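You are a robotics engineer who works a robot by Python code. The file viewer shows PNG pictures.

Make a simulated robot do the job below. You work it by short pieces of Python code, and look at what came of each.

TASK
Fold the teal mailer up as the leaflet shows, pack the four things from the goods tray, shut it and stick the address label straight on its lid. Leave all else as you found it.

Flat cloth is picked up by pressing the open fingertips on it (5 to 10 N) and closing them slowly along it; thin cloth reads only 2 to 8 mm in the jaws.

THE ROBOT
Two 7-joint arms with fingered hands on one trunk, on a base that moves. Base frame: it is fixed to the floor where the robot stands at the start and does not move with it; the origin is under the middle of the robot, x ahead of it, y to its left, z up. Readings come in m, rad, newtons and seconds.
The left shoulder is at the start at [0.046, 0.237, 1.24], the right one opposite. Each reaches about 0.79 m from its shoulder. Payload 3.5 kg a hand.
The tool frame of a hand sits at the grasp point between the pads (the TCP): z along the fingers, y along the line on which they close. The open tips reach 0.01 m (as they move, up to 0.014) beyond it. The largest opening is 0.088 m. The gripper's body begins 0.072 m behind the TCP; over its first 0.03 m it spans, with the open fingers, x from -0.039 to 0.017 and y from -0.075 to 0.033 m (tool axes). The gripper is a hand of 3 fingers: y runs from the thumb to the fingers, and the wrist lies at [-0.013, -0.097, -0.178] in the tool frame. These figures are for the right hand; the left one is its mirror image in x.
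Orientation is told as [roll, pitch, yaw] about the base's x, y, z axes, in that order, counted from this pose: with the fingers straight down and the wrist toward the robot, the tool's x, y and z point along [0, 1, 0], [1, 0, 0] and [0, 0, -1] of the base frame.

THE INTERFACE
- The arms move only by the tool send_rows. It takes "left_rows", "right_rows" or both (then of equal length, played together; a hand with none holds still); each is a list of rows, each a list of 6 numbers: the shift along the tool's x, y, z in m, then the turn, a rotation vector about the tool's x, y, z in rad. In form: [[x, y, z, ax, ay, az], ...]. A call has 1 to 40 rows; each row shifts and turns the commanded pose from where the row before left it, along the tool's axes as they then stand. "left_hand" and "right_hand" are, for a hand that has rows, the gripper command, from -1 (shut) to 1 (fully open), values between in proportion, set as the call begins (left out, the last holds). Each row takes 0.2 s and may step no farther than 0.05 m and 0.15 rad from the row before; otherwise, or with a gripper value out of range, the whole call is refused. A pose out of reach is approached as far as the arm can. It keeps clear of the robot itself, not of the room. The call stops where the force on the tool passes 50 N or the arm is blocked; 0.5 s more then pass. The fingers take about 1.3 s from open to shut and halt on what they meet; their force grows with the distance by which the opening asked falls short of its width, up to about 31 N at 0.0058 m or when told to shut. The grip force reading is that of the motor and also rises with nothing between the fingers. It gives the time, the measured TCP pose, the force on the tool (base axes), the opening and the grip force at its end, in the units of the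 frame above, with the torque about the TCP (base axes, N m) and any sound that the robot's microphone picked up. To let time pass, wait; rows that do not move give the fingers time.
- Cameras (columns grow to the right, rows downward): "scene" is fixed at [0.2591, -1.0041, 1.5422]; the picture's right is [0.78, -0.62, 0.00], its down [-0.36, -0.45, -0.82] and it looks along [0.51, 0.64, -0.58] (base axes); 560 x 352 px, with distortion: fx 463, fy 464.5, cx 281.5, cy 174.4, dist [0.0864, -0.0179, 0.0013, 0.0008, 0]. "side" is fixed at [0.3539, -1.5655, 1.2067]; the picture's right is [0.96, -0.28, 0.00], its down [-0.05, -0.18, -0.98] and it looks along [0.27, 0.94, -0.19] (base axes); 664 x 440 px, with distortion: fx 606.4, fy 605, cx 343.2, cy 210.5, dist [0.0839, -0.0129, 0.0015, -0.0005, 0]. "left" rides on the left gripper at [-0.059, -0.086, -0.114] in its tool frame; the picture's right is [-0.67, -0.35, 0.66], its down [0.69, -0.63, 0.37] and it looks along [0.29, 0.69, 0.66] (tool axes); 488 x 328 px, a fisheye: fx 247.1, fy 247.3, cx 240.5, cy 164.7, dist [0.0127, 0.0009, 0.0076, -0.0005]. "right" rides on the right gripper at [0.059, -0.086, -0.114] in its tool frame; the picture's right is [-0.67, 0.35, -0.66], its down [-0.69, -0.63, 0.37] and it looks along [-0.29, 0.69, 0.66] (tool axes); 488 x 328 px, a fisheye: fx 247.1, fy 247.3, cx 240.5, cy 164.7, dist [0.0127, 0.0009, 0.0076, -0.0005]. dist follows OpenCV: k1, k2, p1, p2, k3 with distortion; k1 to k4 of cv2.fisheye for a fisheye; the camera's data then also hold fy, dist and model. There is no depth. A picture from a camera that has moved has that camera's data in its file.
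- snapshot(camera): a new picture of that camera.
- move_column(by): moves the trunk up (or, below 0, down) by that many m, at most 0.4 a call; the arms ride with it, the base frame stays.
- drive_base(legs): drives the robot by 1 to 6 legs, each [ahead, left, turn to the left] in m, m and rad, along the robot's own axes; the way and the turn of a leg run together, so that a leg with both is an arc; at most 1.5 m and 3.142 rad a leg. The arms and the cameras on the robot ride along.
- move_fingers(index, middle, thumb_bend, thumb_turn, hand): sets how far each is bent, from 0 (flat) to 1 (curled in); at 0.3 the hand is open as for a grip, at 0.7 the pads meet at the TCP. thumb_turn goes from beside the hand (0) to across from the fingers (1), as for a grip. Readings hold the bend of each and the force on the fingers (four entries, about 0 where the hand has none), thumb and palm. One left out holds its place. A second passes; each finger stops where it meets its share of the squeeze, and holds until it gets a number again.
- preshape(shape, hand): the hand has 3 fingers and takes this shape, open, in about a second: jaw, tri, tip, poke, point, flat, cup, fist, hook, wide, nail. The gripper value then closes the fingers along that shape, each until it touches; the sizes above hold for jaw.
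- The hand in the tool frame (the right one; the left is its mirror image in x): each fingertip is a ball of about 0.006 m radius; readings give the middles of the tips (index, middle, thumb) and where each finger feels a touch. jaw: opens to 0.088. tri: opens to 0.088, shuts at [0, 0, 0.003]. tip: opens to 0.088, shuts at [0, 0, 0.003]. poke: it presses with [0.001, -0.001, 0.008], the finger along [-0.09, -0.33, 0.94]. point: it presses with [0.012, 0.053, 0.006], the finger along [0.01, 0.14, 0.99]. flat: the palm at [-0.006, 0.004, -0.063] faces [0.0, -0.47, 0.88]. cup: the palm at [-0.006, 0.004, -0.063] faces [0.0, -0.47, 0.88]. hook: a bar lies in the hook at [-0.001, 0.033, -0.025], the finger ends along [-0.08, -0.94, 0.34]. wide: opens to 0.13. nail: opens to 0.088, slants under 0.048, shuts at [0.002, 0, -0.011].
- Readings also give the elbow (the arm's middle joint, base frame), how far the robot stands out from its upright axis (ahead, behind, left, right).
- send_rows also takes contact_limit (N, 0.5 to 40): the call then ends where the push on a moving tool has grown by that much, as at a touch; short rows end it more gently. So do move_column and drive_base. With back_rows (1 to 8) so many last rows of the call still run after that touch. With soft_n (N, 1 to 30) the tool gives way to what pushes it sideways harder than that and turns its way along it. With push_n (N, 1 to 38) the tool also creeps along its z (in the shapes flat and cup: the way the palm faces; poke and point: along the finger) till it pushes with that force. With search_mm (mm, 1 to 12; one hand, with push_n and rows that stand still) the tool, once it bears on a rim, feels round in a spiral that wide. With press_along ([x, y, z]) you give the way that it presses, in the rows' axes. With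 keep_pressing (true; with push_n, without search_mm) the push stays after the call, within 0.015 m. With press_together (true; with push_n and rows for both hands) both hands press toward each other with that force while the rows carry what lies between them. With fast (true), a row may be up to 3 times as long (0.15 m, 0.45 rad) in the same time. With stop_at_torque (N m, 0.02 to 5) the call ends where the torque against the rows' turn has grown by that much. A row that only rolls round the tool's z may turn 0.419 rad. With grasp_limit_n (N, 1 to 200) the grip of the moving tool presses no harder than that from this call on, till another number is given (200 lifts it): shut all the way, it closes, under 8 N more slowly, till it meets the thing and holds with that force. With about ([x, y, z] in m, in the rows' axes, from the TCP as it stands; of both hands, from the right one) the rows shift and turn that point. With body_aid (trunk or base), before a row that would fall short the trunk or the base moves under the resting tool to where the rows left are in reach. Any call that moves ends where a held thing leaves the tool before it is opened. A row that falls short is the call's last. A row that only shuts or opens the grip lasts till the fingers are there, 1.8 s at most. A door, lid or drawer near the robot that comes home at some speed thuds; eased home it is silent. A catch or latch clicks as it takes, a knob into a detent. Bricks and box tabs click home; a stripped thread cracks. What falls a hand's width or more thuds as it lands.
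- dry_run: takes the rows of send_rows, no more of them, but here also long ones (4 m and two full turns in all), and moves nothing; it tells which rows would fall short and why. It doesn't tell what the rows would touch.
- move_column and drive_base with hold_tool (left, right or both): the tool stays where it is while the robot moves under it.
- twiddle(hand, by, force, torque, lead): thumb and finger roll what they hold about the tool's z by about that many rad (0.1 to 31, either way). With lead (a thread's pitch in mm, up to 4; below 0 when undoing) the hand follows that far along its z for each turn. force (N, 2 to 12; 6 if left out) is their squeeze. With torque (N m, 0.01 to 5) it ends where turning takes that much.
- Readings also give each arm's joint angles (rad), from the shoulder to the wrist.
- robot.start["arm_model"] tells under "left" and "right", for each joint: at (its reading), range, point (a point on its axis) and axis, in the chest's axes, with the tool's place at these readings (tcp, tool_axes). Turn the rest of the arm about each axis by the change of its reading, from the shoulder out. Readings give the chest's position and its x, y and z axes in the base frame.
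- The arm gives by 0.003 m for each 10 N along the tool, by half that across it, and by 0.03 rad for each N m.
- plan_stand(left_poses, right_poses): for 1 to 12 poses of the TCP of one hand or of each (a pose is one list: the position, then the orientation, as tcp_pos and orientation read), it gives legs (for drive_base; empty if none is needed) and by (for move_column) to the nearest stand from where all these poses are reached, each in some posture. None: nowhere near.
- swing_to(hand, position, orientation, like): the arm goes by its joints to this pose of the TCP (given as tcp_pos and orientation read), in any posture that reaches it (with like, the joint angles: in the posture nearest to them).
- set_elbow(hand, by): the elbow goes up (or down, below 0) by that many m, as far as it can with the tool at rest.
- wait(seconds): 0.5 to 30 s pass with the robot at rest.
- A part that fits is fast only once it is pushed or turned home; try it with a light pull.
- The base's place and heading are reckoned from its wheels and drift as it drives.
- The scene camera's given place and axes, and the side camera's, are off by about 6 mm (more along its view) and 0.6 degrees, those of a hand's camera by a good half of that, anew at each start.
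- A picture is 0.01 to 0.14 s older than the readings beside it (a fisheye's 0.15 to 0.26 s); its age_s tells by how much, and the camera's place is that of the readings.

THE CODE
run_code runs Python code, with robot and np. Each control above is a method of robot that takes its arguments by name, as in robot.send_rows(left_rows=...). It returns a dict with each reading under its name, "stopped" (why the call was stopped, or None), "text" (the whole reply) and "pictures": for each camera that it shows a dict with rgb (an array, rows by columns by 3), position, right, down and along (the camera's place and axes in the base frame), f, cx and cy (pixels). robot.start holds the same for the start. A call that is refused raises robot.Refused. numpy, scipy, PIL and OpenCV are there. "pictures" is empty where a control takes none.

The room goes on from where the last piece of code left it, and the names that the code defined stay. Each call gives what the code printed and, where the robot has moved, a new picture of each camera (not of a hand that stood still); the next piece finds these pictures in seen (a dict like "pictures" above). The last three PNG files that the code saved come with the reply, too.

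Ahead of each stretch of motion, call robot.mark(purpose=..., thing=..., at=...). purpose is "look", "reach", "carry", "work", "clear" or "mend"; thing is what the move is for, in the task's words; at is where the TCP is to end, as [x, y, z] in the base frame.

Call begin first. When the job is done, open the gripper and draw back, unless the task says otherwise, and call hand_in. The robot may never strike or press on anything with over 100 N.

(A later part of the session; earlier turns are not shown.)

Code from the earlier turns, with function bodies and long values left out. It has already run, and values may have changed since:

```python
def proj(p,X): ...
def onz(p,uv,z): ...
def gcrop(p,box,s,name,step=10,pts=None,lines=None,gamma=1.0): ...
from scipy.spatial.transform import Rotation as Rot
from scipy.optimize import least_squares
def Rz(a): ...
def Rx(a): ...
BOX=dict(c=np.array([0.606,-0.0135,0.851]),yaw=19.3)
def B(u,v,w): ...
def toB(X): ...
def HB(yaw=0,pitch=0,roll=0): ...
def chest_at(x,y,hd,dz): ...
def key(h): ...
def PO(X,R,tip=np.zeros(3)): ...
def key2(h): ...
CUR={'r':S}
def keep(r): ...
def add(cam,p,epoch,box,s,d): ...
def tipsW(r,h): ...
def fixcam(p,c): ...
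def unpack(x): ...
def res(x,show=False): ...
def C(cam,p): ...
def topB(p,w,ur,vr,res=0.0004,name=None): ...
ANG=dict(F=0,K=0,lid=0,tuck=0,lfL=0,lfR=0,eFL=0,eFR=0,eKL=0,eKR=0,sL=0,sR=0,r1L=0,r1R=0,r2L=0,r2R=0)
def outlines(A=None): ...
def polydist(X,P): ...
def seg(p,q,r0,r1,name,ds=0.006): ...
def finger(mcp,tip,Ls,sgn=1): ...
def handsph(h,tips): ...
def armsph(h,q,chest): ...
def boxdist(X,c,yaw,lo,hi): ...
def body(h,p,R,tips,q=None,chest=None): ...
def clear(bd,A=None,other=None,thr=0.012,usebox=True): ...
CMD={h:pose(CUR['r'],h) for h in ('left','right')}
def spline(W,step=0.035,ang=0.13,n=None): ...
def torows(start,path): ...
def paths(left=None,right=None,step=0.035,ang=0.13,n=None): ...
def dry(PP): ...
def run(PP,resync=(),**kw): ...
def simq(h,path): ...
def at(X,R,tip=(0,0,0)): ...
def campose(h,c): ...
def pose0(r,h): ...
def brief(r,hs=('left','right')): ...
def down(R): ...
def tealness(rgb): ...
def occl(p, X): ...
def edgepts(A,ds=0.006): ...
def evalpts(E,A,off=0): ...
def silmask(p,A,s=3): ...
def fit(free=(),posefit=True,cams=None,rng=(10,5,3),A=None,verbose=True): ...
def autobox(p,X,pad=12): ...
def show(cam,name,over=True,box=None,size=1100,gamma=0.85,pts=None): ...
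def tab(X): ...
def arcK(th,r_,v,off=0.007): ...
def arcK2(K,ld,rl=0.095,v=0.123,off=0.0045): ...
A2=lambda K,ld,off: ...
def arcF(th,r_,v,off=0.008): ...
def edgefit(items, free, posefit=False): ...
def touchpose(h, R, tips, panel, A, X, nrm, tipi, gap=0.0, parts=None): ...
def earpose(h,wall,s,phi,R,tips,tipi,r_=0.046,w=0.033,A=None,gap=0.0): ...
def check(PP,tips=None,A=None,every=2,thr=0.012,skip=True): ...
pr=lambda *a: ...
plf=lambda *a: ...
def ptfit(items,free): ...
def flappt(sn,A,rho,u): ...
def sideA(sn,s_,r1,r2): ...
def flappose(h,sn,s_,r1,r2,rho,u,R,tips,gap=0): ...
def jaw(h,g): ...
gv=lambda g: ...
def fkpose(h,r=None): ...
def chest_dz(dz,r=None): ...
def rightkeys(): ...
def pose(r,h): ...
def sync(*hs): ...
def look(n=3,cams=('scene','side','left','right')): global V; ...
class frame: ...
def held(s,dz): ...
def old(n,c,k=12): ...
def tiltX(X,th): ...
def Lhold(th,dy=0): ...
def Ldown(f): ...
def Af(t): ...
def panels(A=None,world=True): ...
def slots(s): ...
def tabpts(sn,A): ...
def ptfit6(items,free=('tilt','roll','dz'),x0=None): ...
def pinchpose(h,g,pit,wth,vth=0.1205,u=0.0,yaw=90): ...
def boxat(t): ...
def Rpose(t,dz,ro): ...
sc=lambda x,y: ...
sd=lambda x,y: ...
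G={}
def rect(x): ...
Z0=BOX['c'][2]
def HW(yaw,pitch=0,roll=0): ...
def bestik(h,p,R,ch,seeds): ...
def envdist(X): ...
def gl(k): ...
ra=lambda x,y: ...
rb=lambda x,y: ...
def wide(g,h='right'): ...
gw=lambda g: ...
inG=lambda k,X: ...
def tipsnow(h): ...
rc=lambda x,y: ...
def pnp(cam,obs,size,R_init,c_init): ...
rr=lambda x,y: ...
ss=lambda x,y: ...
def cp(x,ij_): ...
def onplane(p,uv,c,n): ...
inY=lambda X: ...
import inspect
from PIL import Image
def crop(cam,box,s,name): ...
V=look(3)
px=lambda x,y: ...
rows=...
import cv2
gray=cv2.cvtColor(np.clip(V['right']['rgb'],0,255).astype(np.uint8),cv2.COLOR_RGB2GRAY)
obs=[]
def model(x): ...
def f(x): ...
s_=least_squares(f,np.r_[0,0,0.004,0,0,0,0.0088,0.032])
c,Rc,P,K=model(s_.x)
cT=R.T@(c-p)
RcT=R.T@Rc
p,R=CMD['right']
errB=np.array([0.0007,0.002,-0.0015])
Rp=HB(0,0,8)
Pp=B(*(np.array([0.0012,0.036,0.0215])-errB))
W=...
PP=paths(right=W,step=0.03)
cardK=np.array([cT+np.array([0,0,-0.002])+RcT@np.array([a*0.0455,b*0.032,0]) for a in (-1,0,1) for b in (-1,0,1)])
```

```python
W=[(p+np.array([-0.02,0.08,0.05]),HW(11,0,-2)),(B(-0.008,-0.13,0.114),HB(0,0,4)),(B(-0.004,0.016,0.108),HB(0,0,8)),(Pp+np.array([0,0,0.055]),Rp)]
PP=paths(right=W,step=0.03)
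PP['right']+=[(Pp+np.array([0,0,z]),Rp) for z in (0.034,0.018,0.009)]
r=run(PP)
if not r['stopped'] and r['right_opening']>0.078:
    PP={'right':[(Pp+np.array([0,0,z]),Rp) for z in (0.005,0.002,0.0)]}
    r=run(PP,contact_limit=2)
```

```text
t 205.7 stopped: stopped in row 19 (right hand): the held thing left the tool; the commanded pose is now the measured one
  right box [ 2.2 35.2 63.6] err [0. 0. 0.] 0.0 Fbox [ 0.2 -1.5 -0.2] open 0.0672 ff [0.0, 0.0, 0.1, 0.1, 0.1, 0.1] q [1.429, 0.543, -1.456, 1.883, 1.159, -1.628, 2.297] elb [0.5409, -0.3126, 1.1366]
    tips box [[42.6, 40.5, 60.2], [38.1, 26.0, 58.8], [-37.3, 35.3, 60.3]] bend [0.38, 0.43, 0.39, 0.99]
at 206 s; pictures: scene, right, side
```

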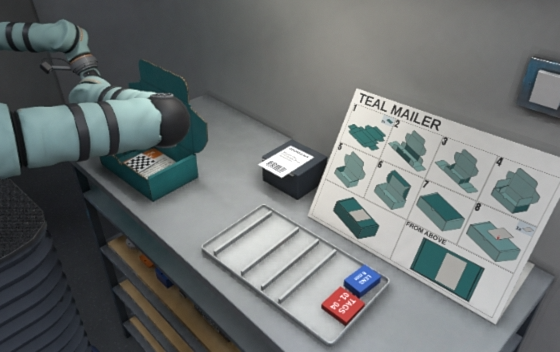

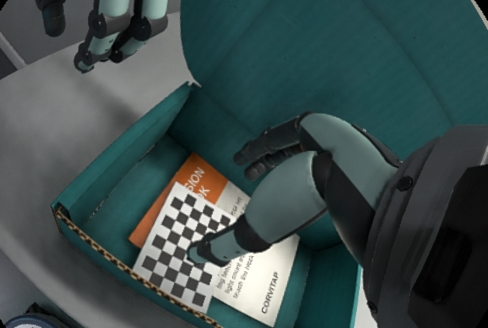

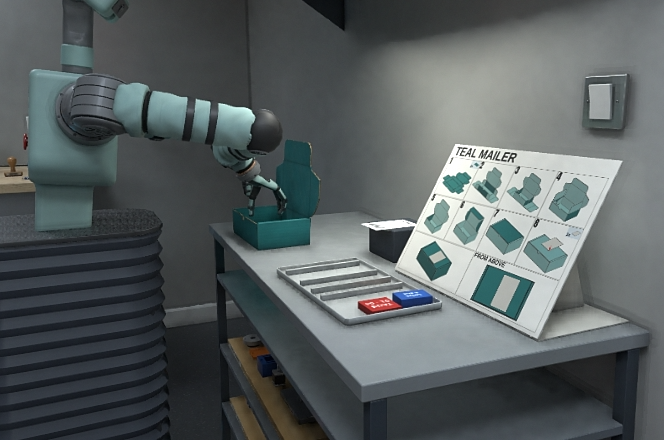

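```python
print(CUR['r']['text'][:1500])
V=look(3)
gcrop(V['right'],(40,60,340,328),3.5,'/tmp/a.png',step=20)
im=Image.fromarray(V['left']['rgb']).resize((976,656),Image.LANCZOS); im.save('/tmp/b.png')
gcrop(V['scene'],(95,130,205,210),9,'/tmp/c.png')
```

```text
t: 205.7
left_tcp_pos: [0.5738, 0.1485, 0.9412]
left_orientation: [0.004, -0.033, -1.403]
left_force: [-0.7, 0.9, 0.9]
left_ft_torque: [0.0, 0.04, -0.01]
left_opening: 0.0228
left_grip_force: 0.0
left_shape: jaw
left_bend: [0.6, 0.6, 0.59, 1.0]
left_finger forces: [0.0, 0.1, 0.0, 0.0, 0.0, 0.0]
left_fingertips: [[-0.0048, 0.0169, 0.004], [0.0101, 0.017, 0.003], [0.0001, -0.0177, 0.0021]]
left_joint angles: [0.997, 1.119, -0.909, 1.827, 2.173, -1.244, -0.461]
left_elbow: [0.3325, 0.4167, 1.1257]
right_tcp_pos: [0.603, 0.0196, 0.904]
right_orientation: [0.136, 0.002, 0.157]
right_force: [0.4, -1.5, -0.2]
right_ft_torque: [-0.01, 0.0, -0.01]
right_opening: 0.0672
right_grip_force: 0.1
right_shape: wide
right_bend: [0.38, 0.43, 0.39, 0.99]
right_finger forces: [0.0, 0.0, 0.1, 0.1, 0.1, 0.1]
right_fingertips: [[0.005, 0.0404, 0.0039], [-0.0096, 0.036, 0.0034], [-0.0005, -0.0395, 0.0033]]
right_joint angles: [1.429, 0.543, -1.456, 1.883, 1.159, -1.628, 2.297]
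right_elbow: [0.5409, -0.3126, 1.1366]
right joints allow a turn about the tool's z of: [0.698, -1.047]
trunk travel left (down, up): [-0.257, 0.197]
robot x, y, heading: [0.1564, -0.0789, 0.139]
stands out: [0.521, 0.252, 0.536, 0.344]
chest position: [0.1556, -0.0747, 1.1812]
chest axes: [[0.9843, 0.1405, -0.107], [-0.1414, 0.99, -0.0011], [0.1058, 0.0162, 0.9943]]
stopped in row 19 (right hand): the held thing left the tool; the commanded pose is now the measured one
at 208 s; pictures: a.png, b.png, c.png
```

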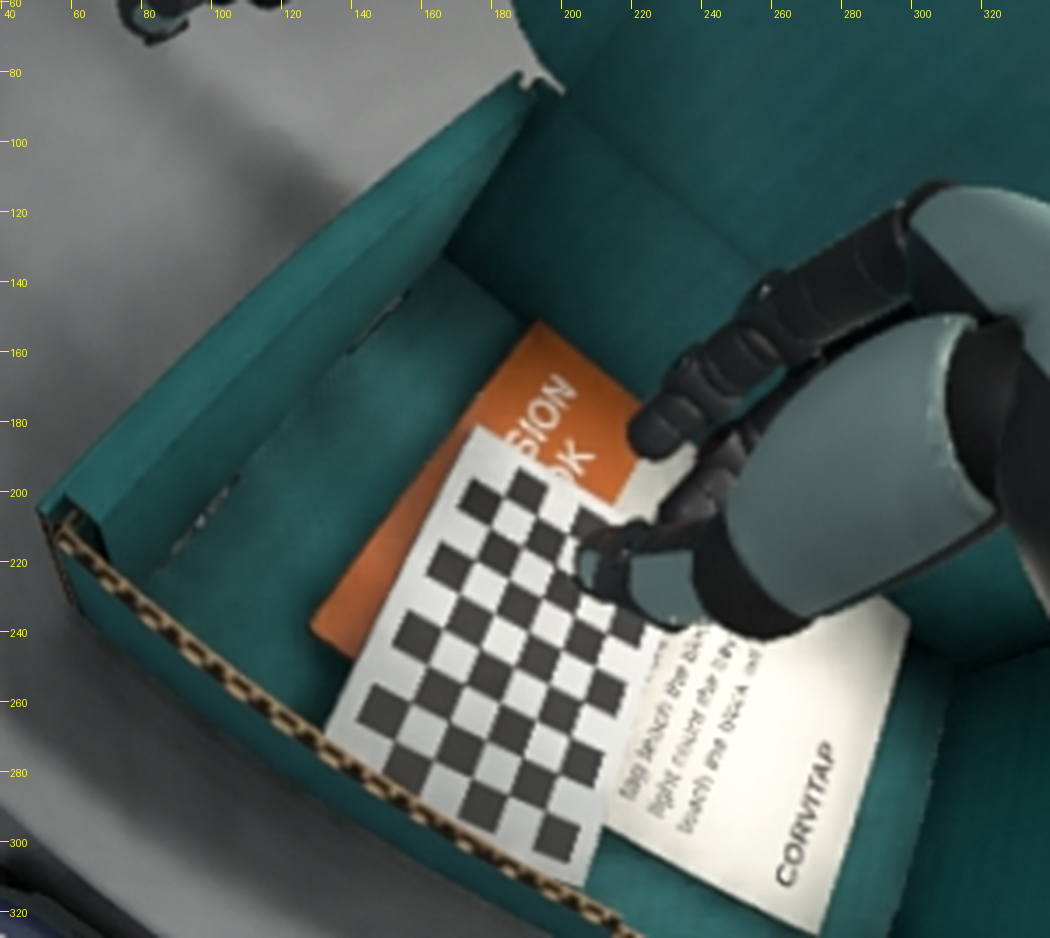

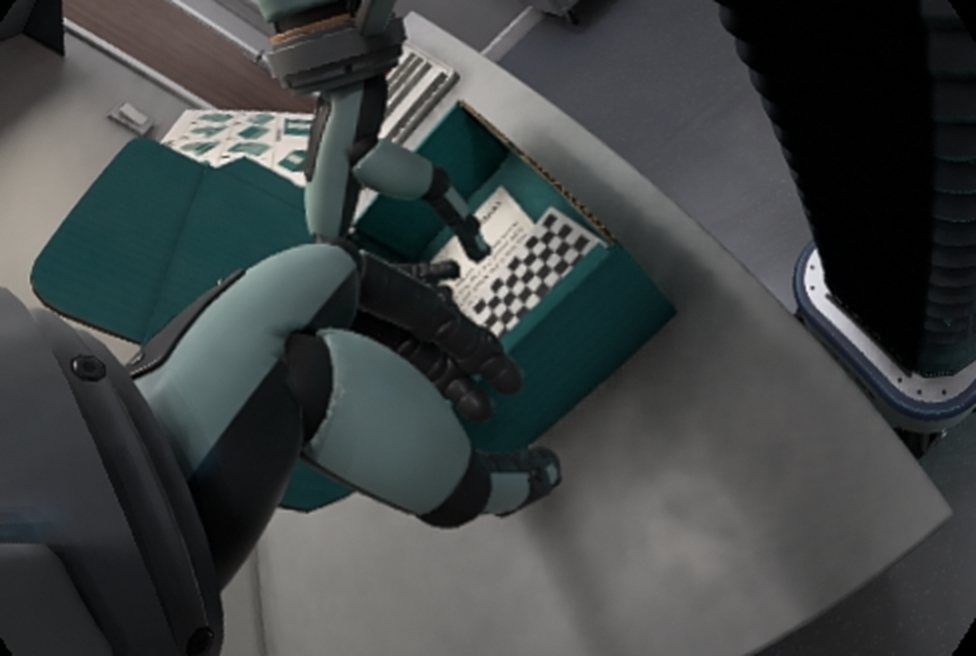

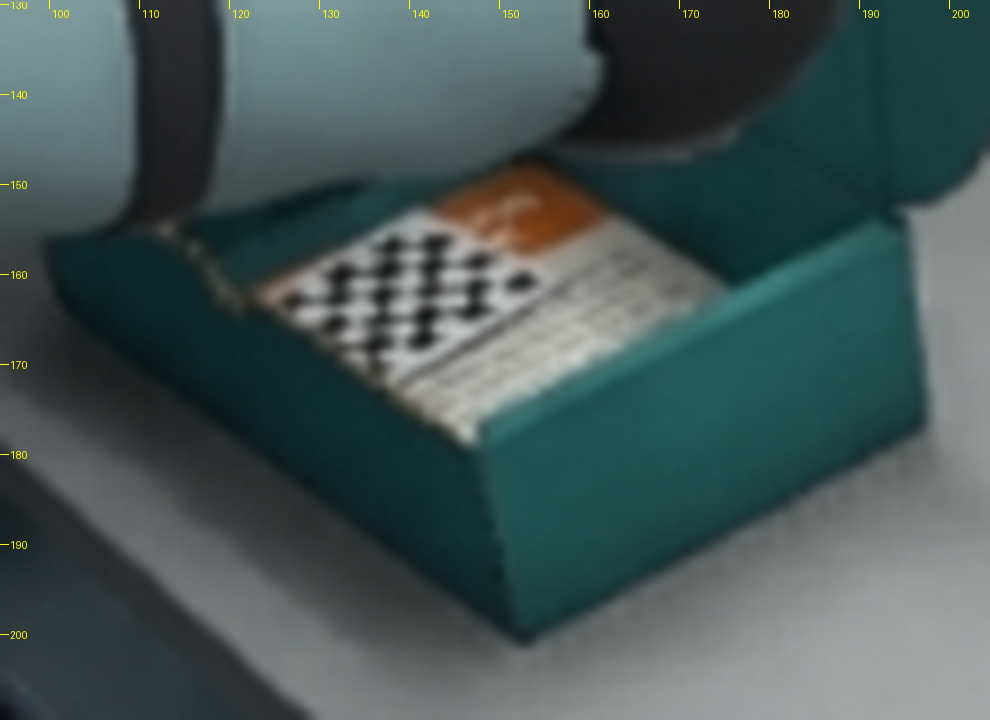

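```python
gcrop(V['right'],(120,170,240,325),7,'/tmp/a.png')
gcrop(V['left'],(220,90,320,180),10,'/tmp/b.png')
```

```text
at 208 s; pictures: a.png, b.png
```

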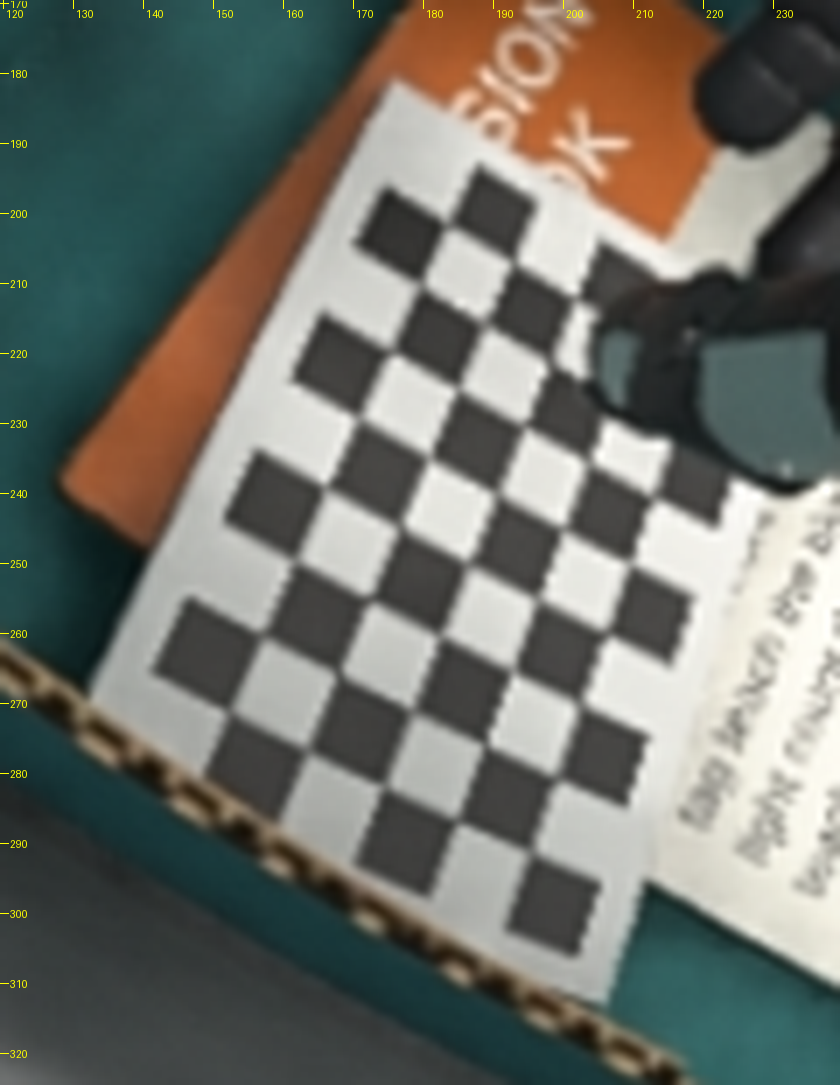

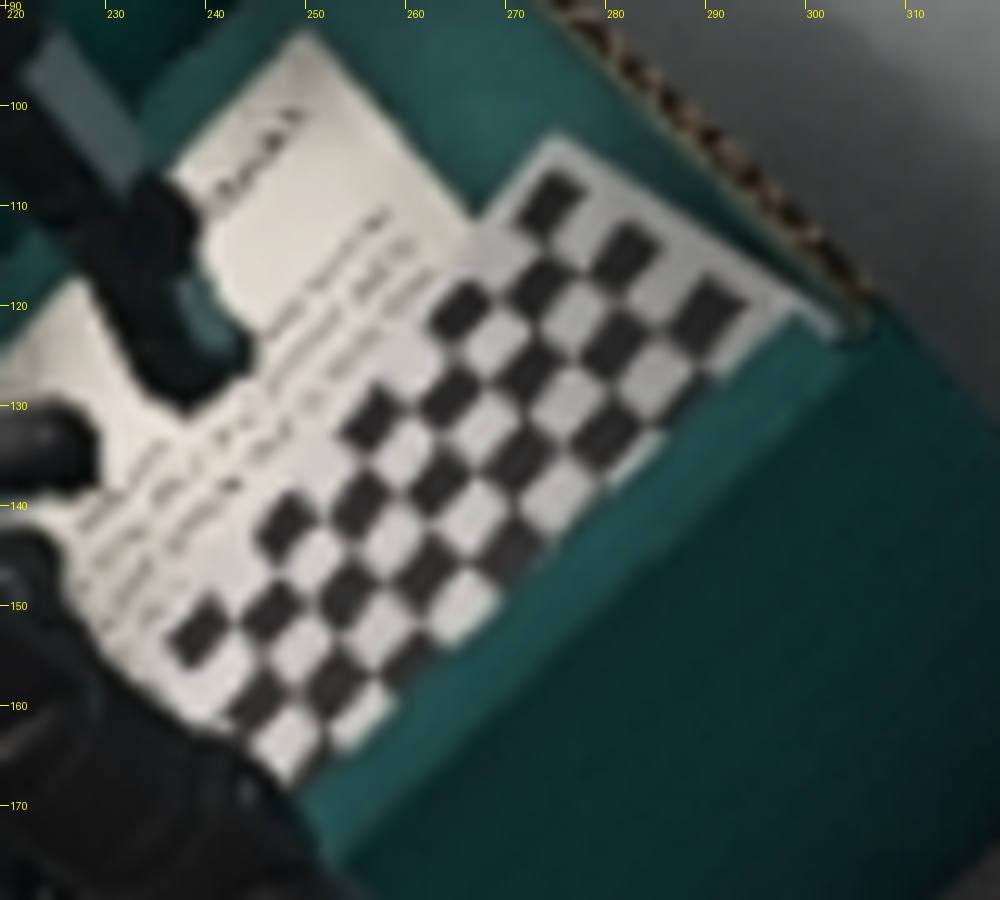

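```python
c0,y0=BOX['c'].copy(),BOX['yaw']; A0=dict(ANG)
fit(free=('K','lid','F'),rng=(5,3))
pxa=lambda x,y:np.array([x/7+120-.5,y/7+170-.5]); pxb=lambda x,y:np.array([x/10+220-.5,y/10+90-.5])
ra=[[(230,711),(263,635),(297,560),(328,488),(360,418),(390,352),(420,288),(450,225)],
[(308,755),(340,675),(372,598),(402,527),(430,457),(460,388),(490,325),(515,262)],
[(385,790),(415,712),(445,637),(472,563),(502,490),(528,425),(555,360),(582,297)],
[(460,825),(487,748),(513,672),(540,600),(568,528),(592,460),None,None],
[(533,858),(558,782),(584,708),(610,635),(634,565),(657,495),None,None]]
gray=cv2.cvtColor(V['right']['rgb'],cv2.COLOR_RGB2GRAY); obs=[]
for j,rw in enumerate(ra):
    for i,q in enumerate(rw):
        if q is None: continue
        c=cv2.cornerSubPix(gray,np.float32([[pxa(*q)]]),(3,3),(-1,-1),(3,30,0.01))[0,0]
        obs.append(('right',i,j,c if np.linalg.norm(c-pxa(*q))<1.5 else pxa(*q)))
for i,j,q in [(0,4,(548,250)),(1,4,(498,300)),(2,4,(453,355)),(3,4,(410,412)),(4,4,(365,466)),(5,4,(323,520)),(6,4,(278,572)),(7,4,(235,626)),(0,3,(585,275)),(0,2,(625,305)),(0,1,(660,333))]:
    obs.append(('left',i,j,pxb(*q)))
def model(x):
    Rc=Rz(BOX['yaw'])@Rot.from_rotvec(x[3:6]).as_matrix(); c=B(*x[:3]); s=0.0091
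    P=[c+Rc@np.array([(i-3.5)*s,(2-j)*s,0]) for _,i,j,_ in obs]
    K=[c+Rc@np.array([a*0.0455,b*0.032,0]) for a,b in ((-1,1),(-1,-1),(1,-1),(1,1))]
    return c,Rc,np.array(P),np.array(K)
for use in (('right',),('right','left')):
    f=lambda x:np.concatenate([proj(V[o[0]],P)[0]-o[3] for o,P in zip(obs,model(x)[2]) if o[0] in use])
    s_=least_squares(f,np.r_[-0.02,0.03,0.012,0,0,0]); c,Rc,P,K=model(s_.x)
    print(use,(s_.x[:3]*1000).round(1),np.degrees(s_.x[3:]).round(1),np.abs(s_.fun).max().round(2)); print([(np.array(toB(k))*1000).round(1).tolist() for k in K])
# booklet corners
for uv in [(540/3.5+39.5,320/3.5+59.5),(310/3.5+39.5,625/3.5+59.5),(818/3.5+39.5,933/3.5+59.5),(910/3.5+39.5,620/3.5+59.5)]:
    print((np.array(toB(onz(V['right'],uv,Z0+0.0075)))*1000).round(1))
```

```text
fit [ 0.6064 -0.0155  0.8407] 9.12 {'K': (np.float64(84.7), np.float64(0.6)), 'lid': (np.float64(2.4), np.float64(0.8)), 'F': (np.float64(92.3), np.float64(1.3))} n [('scene', 226), ('side', 315), ('left', 196), ('right', 92)] rms 0.63
('right',) [-14.7  29.4   7.3] [ 0.1 -0.6  7.1] 0.34
[[-63.8, 55.5, 6.9], [-55.8, -8.0, 6.8], [34.5, 3.2, 7.8], [26.5, 66.8, 7.9]]
('right', 'left') [-15.4  29.9   9.8] [-1.8  1.   6.8] 1.59
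[[-64.4, 56.3, 9.7], [-56.8, -7.2, 11.7], [33.6, 3.6, 9.9], [26.0, 67.1, 8.0]]
[[65.  69.9  7.5]]
[[-38.6  71.1   7.5]]
[[-39.9 -74.5   7.5]]
[[ 62.9 -75.9   7.5]]
at 208 s; pictures: none, as the robot has not moved
```

```python
g=0.04
P1=B(*(np.array([-0.014,0.030,0.026])-errB)); R1=HB(6,0,0)
PP=paths(right=[(B(-0.007,0.031,0.045),HB(3,0,3)),(P1,R1)],step=0.01)
print(len(PP['right']))
check(PP,tips={'right':wide(g)},every=1)
PP2={'right':[(P1+np.array([0,0,-0.008]),R1)]}
check(PP2,tips={'right':wide(g)},every=1); dry(PP)
```

```text
5
0 right m0.65 e0.000 
1 right m0.65 e0.000 
2 right m0.65 e0.000 
3 right m0.65 e0.000 
4 right m0.66 e0.000 thumb1~F:8
0 right m0.67 e0.000 index3~base:8 middle3~base:8 thumb1~F:8 thumb2~base:9 index3~table:10 middle3~table:10 thumb2~table:11
every row is in reach
right fingertips at the last pose, as now bent (base frame): [[0.596, 0.016, 0.864], [0.592, 0.0, 0.865], [0.575, 0.005, 0.865]]
at 208 s; pictures: scene, right, side
```

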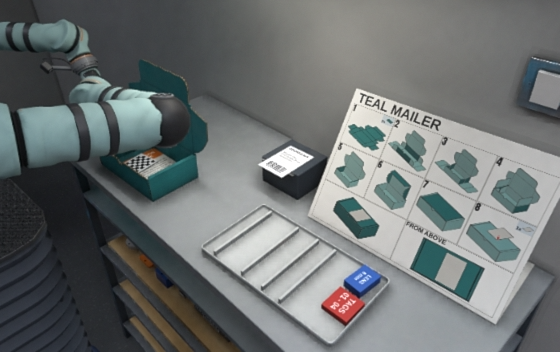

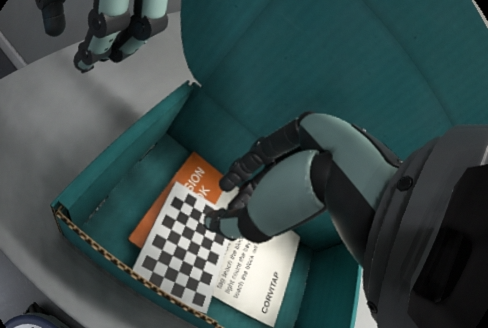

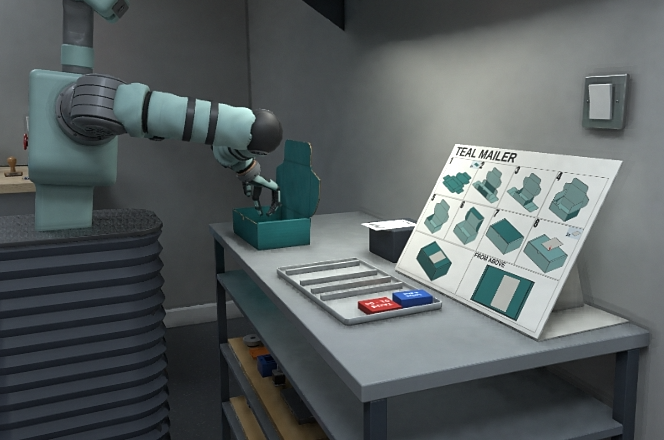

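```python
P1=B(*(np.array([-0.011,0.0305,0.026])-errB)); R1=HB(6,0,0)
robot.mark(purpose='mend',thing='checkered card, slide it off the front wall',at=[float(x) for x in B(0.005,0.033,0.02)])
PP=paths(right=[(B(-0.006,0.031,0.045),HB(3,0,3)),(P1,R1)],step=0.01)
r=run(PP,right_hand=gw(0.04))
PP={'right':[(P1-np.array([0,0,z]),R1) for z in (0.003,0.005,0.007,0.009,0.011)]}
r=run(PP,contact_limit=1.5)
```

```text
t 209.1 stopped: None
  right box [-11.7  28.   26.5] err [ 0.  -0.5 -1. ] 0.2 Fbox [-0.3  0.2 -1.1] open 0.0369 ff [0.0, 0.0, 0.0, 0.0, 0.1, 0.0] q [1.403, 0.496, -1.536, 1.862, 1.108, -1.646, 2.206] elb [0.5391, -0.3022, 1.1219]
    tips box [[12.9, 35.6, 23.6], [15.2, 20.3, 23.9], [-38.1, 25.2, 23.3]] bend [0.52, 0.52, 0.53, 1.0]
t 210.4 stopped: stopped in row 4 (right hand): the force on the tool changed by as much as was asked; the commanded pose now lies on the row's line, as far along as the tool got
  right box [-11.   28.9  22.4] err [0. 0. 0.] 0.0 Fbox [0.7 0.1 0.5] open 0.0375 ff [0.6, 0.0, 0.0, 0.0, 0.0, 0.0] q [1.395, 0.49, -1.538, 1.85, 1.098, -1.637, 2.201] elb [0.5377, -0.3016, 1.1155]
    tips box [[14.2, 36.9, 18.0], [15.9, 21.2, 19.6], [-37.5, 26.1, 19.2]] bend [0.52, 0.52, 0.53, 1.0]
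  > right_touch: [[0.0071, 0.0277, 0.0098], -, -]
at 210 s; pictures: scene, right, side
```

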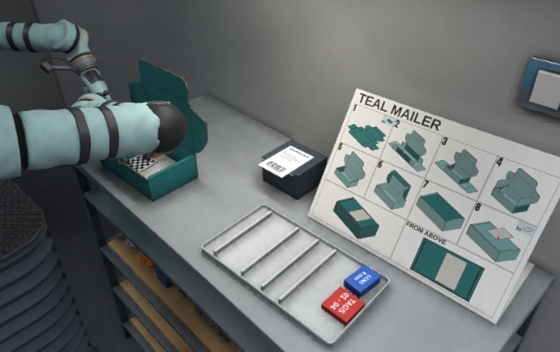

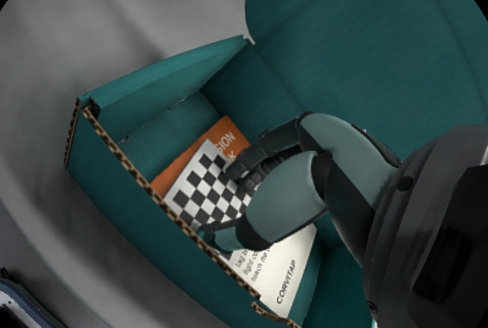

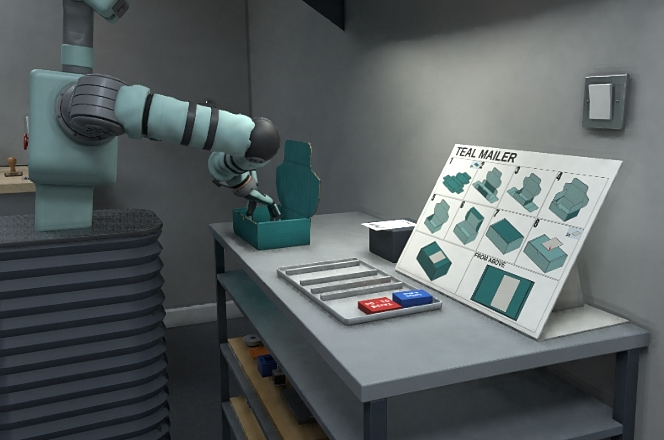

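```python
p,R=CMD['right']
du=Rz(BOX['yaw'])@np.array([1,0,0]); dv=Rz(BOX['yaw'])@np.array([0,1,0])
PP={'right':[(p,R)]+[(p+(0.017*du+0.003*dv)*s,HB(6-5*s,0,0)) for s in (0.1,0.3,0.55,0.8,1.0)]}
r=run(PP,resync=('right',),push_n=2.5)
V=look(3)
gcrop(V['right'],(40,20,340,328),3,'/tmp/a.png',step=20)
gcrop(V['left'],(200,60,340,200),7,'/tmp/b.png')
fit(free=('K','lid','F'),rng=(5,3))
```

```text
t 212.1 stopped: None
  right box [ 5.9 31.8 22.2] err [0. 0. 0.] 0.0 Fbox [-1.  -0.   2.3] open 0.0406 ff [0.0, 0.6, 0.0, 0.0, 2.0, 0.0] q [1.4, 0.454, -1.52, 1.765, 1.136, -1.663, 2.238] elb [0.5388, -0.2902, 1.1185]
    tips box [[31.9, 36.6, 18.8], [33.2, 23.6, 19.5], [-20.7, 31.3, 19.1]] bend [0.52, 0.51, 0.53, 1.0]
  > right_touch: [-, [-0.0086, 0.026, 0.0103], [0.003, -0.0299, 0.0101]]
fit [ 0.6065 -0.0152  0.8407] 8.77 {'K': (np.float64(83.9), np.float64(0.5)), 'lid': (np.float64(3.8), np.float64(0.7)), 'F': (np.float64(89.3), np.float64(0.5))} n [('scene', 236), ('side', 312), ('left', 143), ('right', 80)] rms 0.64
at 212 s; pictures: scene, right, side, a.png, b.png
```

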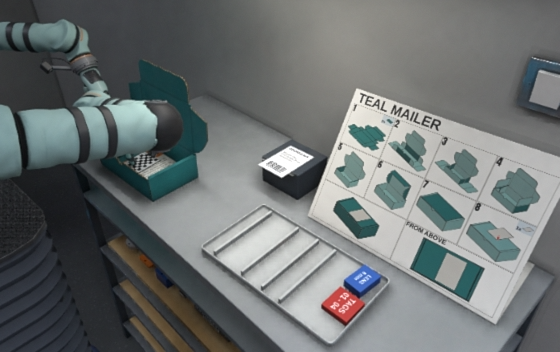

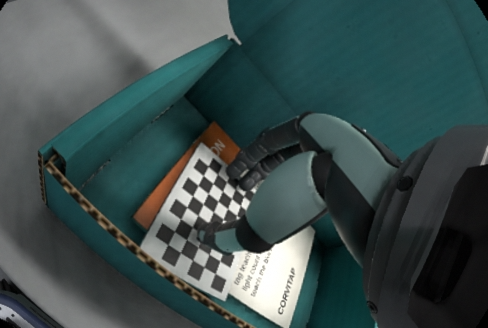

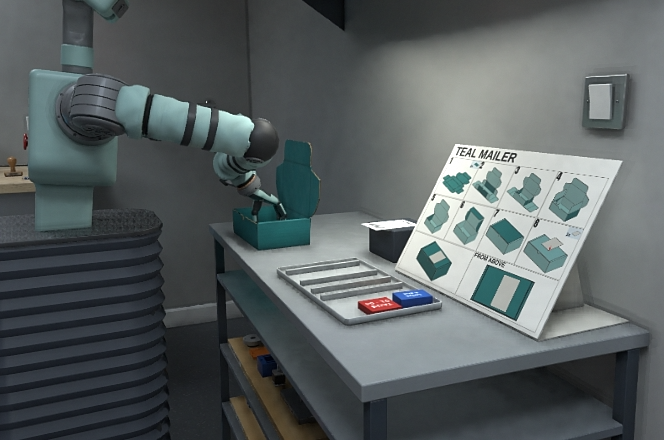

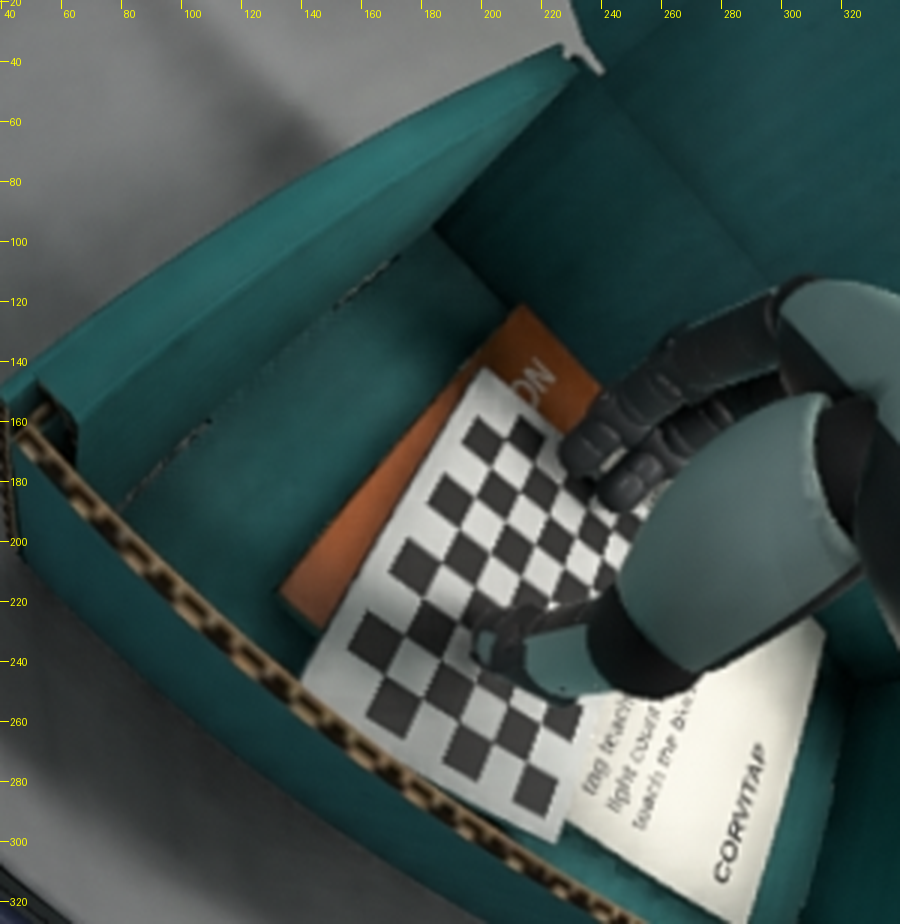

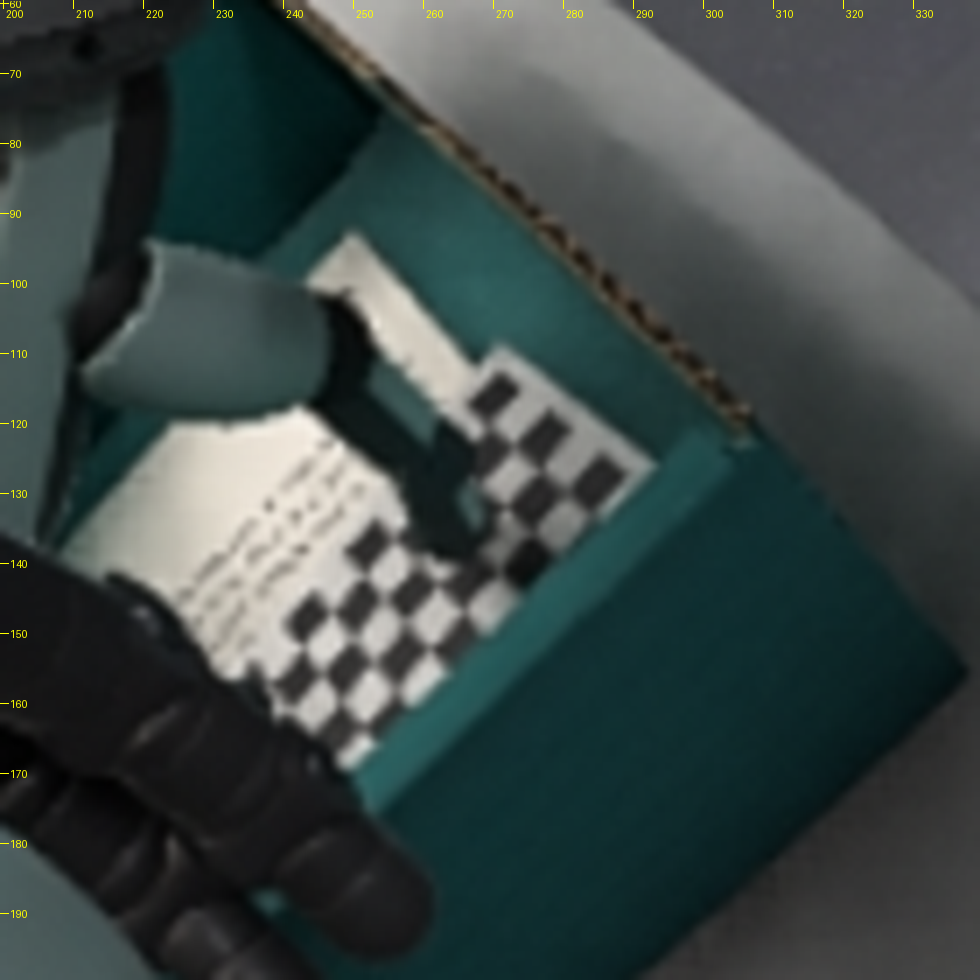

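```python
BOX['c']=np.array([0.6065,-0.0154,Z0]); BOX['yaw']=9.0; ANG.update(F=90.5,K=84.2,lid=3.2)
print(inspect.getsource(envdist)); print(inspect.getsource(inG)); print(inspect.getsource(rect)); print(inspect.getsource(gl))
gcrop(V['scene'],(300,245,405,345),9,'/tmp/a.png',lines=gl('blue')+gl('red')+gl('tray'))
gcrop(V['side'],(335,275,455,335),9,'/tmp/b.png',lines=gl('blue')+gl('red')+gl('tray'))
```

```text
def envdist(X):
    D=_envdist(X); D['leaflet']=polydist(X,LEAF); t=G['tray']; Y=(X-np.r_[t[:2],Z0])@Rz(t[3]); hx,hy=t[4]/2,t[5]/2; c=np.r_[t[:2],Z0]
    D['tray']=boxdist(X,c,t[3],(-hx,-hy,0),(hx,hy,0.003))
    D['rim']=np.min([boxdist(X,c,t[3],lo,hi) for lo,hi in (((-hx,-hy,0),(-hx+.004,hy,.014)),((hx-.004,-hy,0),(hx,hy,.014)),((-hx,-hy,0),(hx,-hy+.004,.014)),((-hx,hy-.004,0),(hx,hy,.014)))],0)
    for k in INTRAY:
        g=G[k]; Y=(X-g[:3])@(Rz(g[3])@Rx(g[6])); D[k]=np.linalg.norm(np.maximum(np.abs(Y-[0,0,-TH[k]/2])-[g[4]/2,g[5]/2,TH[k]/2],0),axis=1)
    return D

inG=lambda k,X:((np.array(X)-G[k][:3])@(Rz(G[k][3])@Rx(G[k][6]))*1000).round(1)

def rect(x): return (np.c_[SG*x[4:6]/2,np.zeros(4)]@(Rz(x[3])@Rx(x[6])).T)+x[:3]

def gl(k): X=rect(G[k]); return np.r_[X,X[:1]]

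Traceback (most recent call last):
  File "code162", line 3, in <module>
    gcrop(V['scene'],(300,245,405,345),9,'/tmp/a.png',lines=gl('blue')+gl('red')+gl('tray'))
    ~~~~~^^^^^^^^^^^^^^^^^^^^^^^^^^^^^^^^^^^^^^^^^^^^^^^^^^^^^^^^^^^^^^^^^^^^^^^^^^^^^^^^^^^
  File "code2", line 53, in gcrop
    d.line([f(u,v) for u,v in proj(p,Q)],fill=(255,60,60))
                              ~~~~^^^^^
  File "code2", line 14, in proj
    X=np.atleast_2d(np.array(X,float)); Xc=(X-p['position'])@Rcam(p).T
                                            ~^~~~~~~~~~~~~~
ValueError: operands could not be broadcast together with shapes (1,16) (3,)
at 212 s; pictures: none, as the robot has not moved
```

```python
gcrop(V['scene'],(300,245,405,345),9,'/tmp/a.png',lines=[gl('blue'),gl('red'),gl('tray')])
gcrop(V['side'],(335,275,455,335),9,'/tmp/b.png',lines=[gl('blue'),gl('red'),gl('tray')])
p,R=CMD['right']
gb=G['blue']; Rg=HW(gb[3]-90,0,0); yb=Rg[:,1]
Pg=np.r_[gb[:2],Z0+0.016]-0.002*yb
W=[(p+np.array([0,0,0.03]),R),(B(0.0,0.015,0.098),HB(0,0,0)),(B(-0.005,-0.10,0.125),HB(-8,0,0)),(np.array([0.68,-0.36,Z0+0.135]),HW(-35,0,0)),(Pg+np.array([-0.012,0.05,0.085]),HW(-78,0,0)),(Pg+np.array([0,0,0.04]),Rg)]
PP=paths(right=W,step=0.04,ang=0.13)
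print(len(PP['right'])); check(PP,tips={'right':wide(0.052)},every=1); dry(PP)
check({'right':PP['right']+[(Pg,Rg)]},tips={'right':wide(0.052)},every=100)
```

```text
19
0 right m0.70 e0.000 middle1~lid:12 middle2~lid:12
1 right m0.60 e0.000 
2 right m0.52 e0.000 
3 right m0.42 e0.000 
4 right m0.35 e0.000 
5 right m0.31 e0.000 
6 right m0.29 e0.000 
7 right m0.30 e0.000 
8 right m0.32 e0.000 
9 right m0.36 e0.000 
10 right m0.42 e0.000 
11 right m0.49 e0.000 
12 right m0.59 e0.000 
13 right m0.67 e0.000 
14 right m0.67 e0.000 
15 right m0.67 e0.000 
16 right m0.68 e0.000 
17 right m0.71 e0.000 
18 right m0.78 e0.000 
every row is in reach
right fingertips at the last pose, as now bent (base frame): [[0.76, -0.647, 0.895], [0.746, -0.649, 0.895], [0.753, -0.595, 0.895]]
0 right m0.70 e0.000 middle1~lid:12 middle2~lid:12
19 right m0.75 e0.000 index3~rim:-3 middle3~rim:-2 middle2~rim:3 index3~tray:4 middle3~blue:4 middle3~tray:4 index3~blue:5 thumb2~tray:5 index2~rim:6 index3~table:7 middle3~table:7 thumb2~blue:8 thumb2~table:8
at 212 s; pictures: scene, side, a.png, b.png
```

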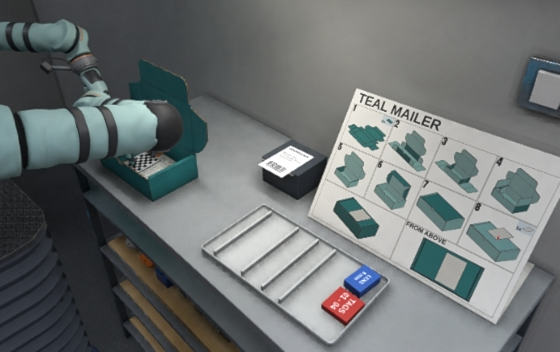

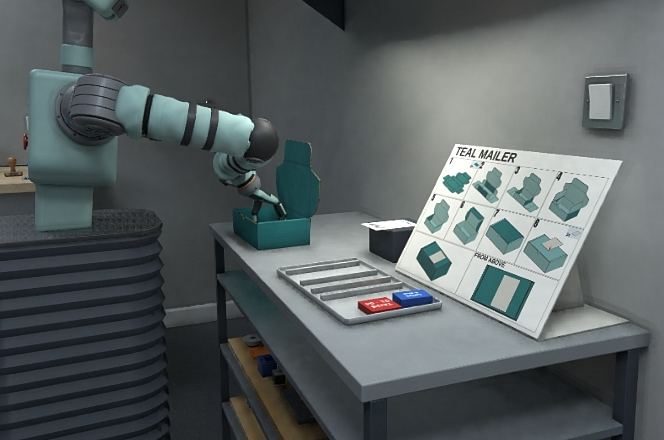

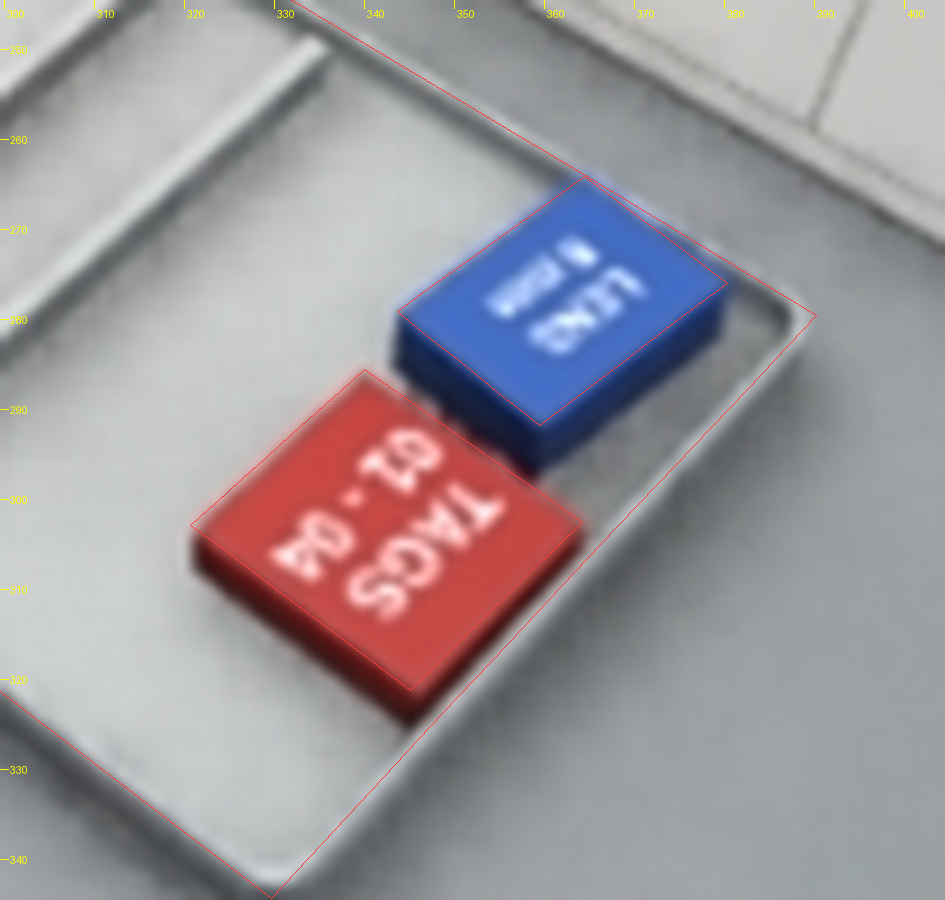

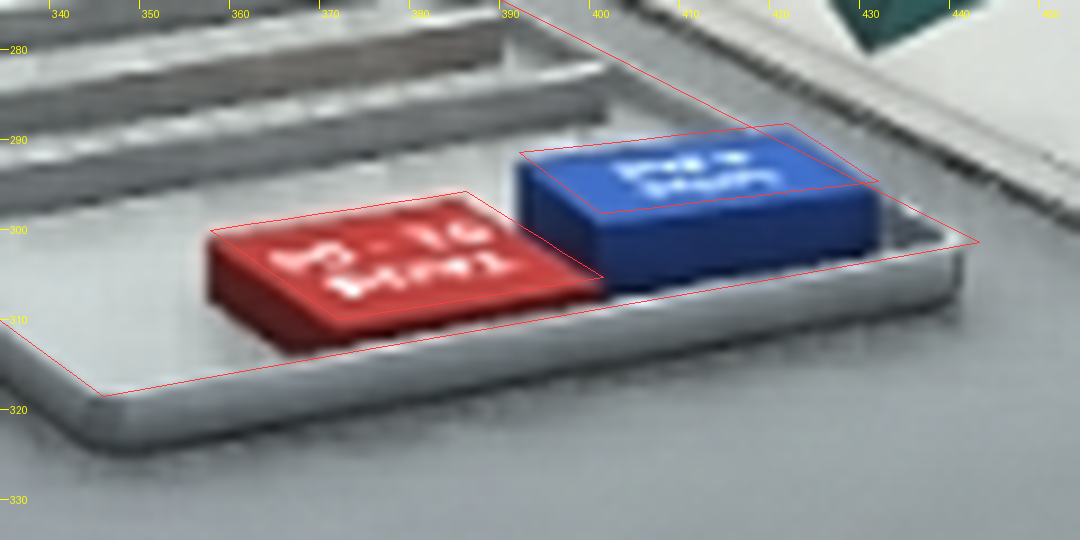

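```python
Pg=np.r_[gb[:2],Z0+0.017]-0.003*yb+np.array([-0.002,0,0])
robot.mark(purpose='reach',thing='blue lens box from the goods tray',at=[float(x) for x in Pg])
p,R=CMD['right']
r=run({'right':[(p+np.array([0,0,0.008]),R),(p+np.array([0,0,0.03]),R)]})
W=[(B(0.0,0.015,0.098),HB(0,0,0)),(B(-0.005,-0.10,0.125),HB(-8,0,0)),(np.array([0.68,-0.36,Z0+0.135]),HW(-35,0,0)),(Pg+np.array([-0.012,0.05,0.08]),HW(-78,0,0)),(Pg+np.array([0,0,0.03]),Rg)]
PP=paths(right=W,step=0.04,ang=0.13)
r=run(PP,right_hand=gw(0.050))
V=look(3)
print(inG('blue',tipsW(CUR['r'],'right')))
gcrop(V['right'],(120,100,340,328),4.5,'/tmp/a.png',lines=[gl('blue'),gl('red'),gl('tray')],pts=tipsW(CUR['r'],'right')-[0,0,0.03])
gcrop(V['left'],(200,60,340,200),7,'/tmp/b.png')
```

```text
t 213.5 stopped: None
  right box [ 4.6 30.1 51.2] err [-1.1 -1.6 -1. ] 0.1 Fbox [ 0.1 -0.8  0.4] open 0.0395 ff [0.1, 0.1, 0.0, 0.0, 0.1, 0.0] q [1.445, 0.485, -1.484, 1.819, 1.216, -1.719, 2.251] elb [0.5438, -0.2959, 1.1373]
    tips box [[30.6, 35.0, 47.9], [30.8, 21.7, 48.0], [-22.0, 29.5, 48.1]] bend [0.52, 0.52, 0.54, 1.0]
t 218.2 stopped: None
  right box [  52.7 -619.    49.6] err [ 0.2 -0.1  2.6] 0.6 Fbox [-0.1 -0.2 -0.1] open 0.0506 ff [0.0, 0.0, 0.0, 0.0, 0.0, 0.0] q [1.169, 1.218, -1.408, 0.916, 1.569, -1.534, 2.258] elb [0.4626, -0.5067, 1.1652]
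    tips box [[54.0, -649.6, 46.5], [39.9, -648.0, 46.0], [56.3, -587.1, 46.3]] bend [0.48, 0.48, 0.46, 1.0]
[[  3.  -27.3  22.9]
 [-11.2 -27.4  22.3]
 [ -1.9  35.1  22.7]]
at 218 s; pictures: scene, right, side, a.png, b.png
```

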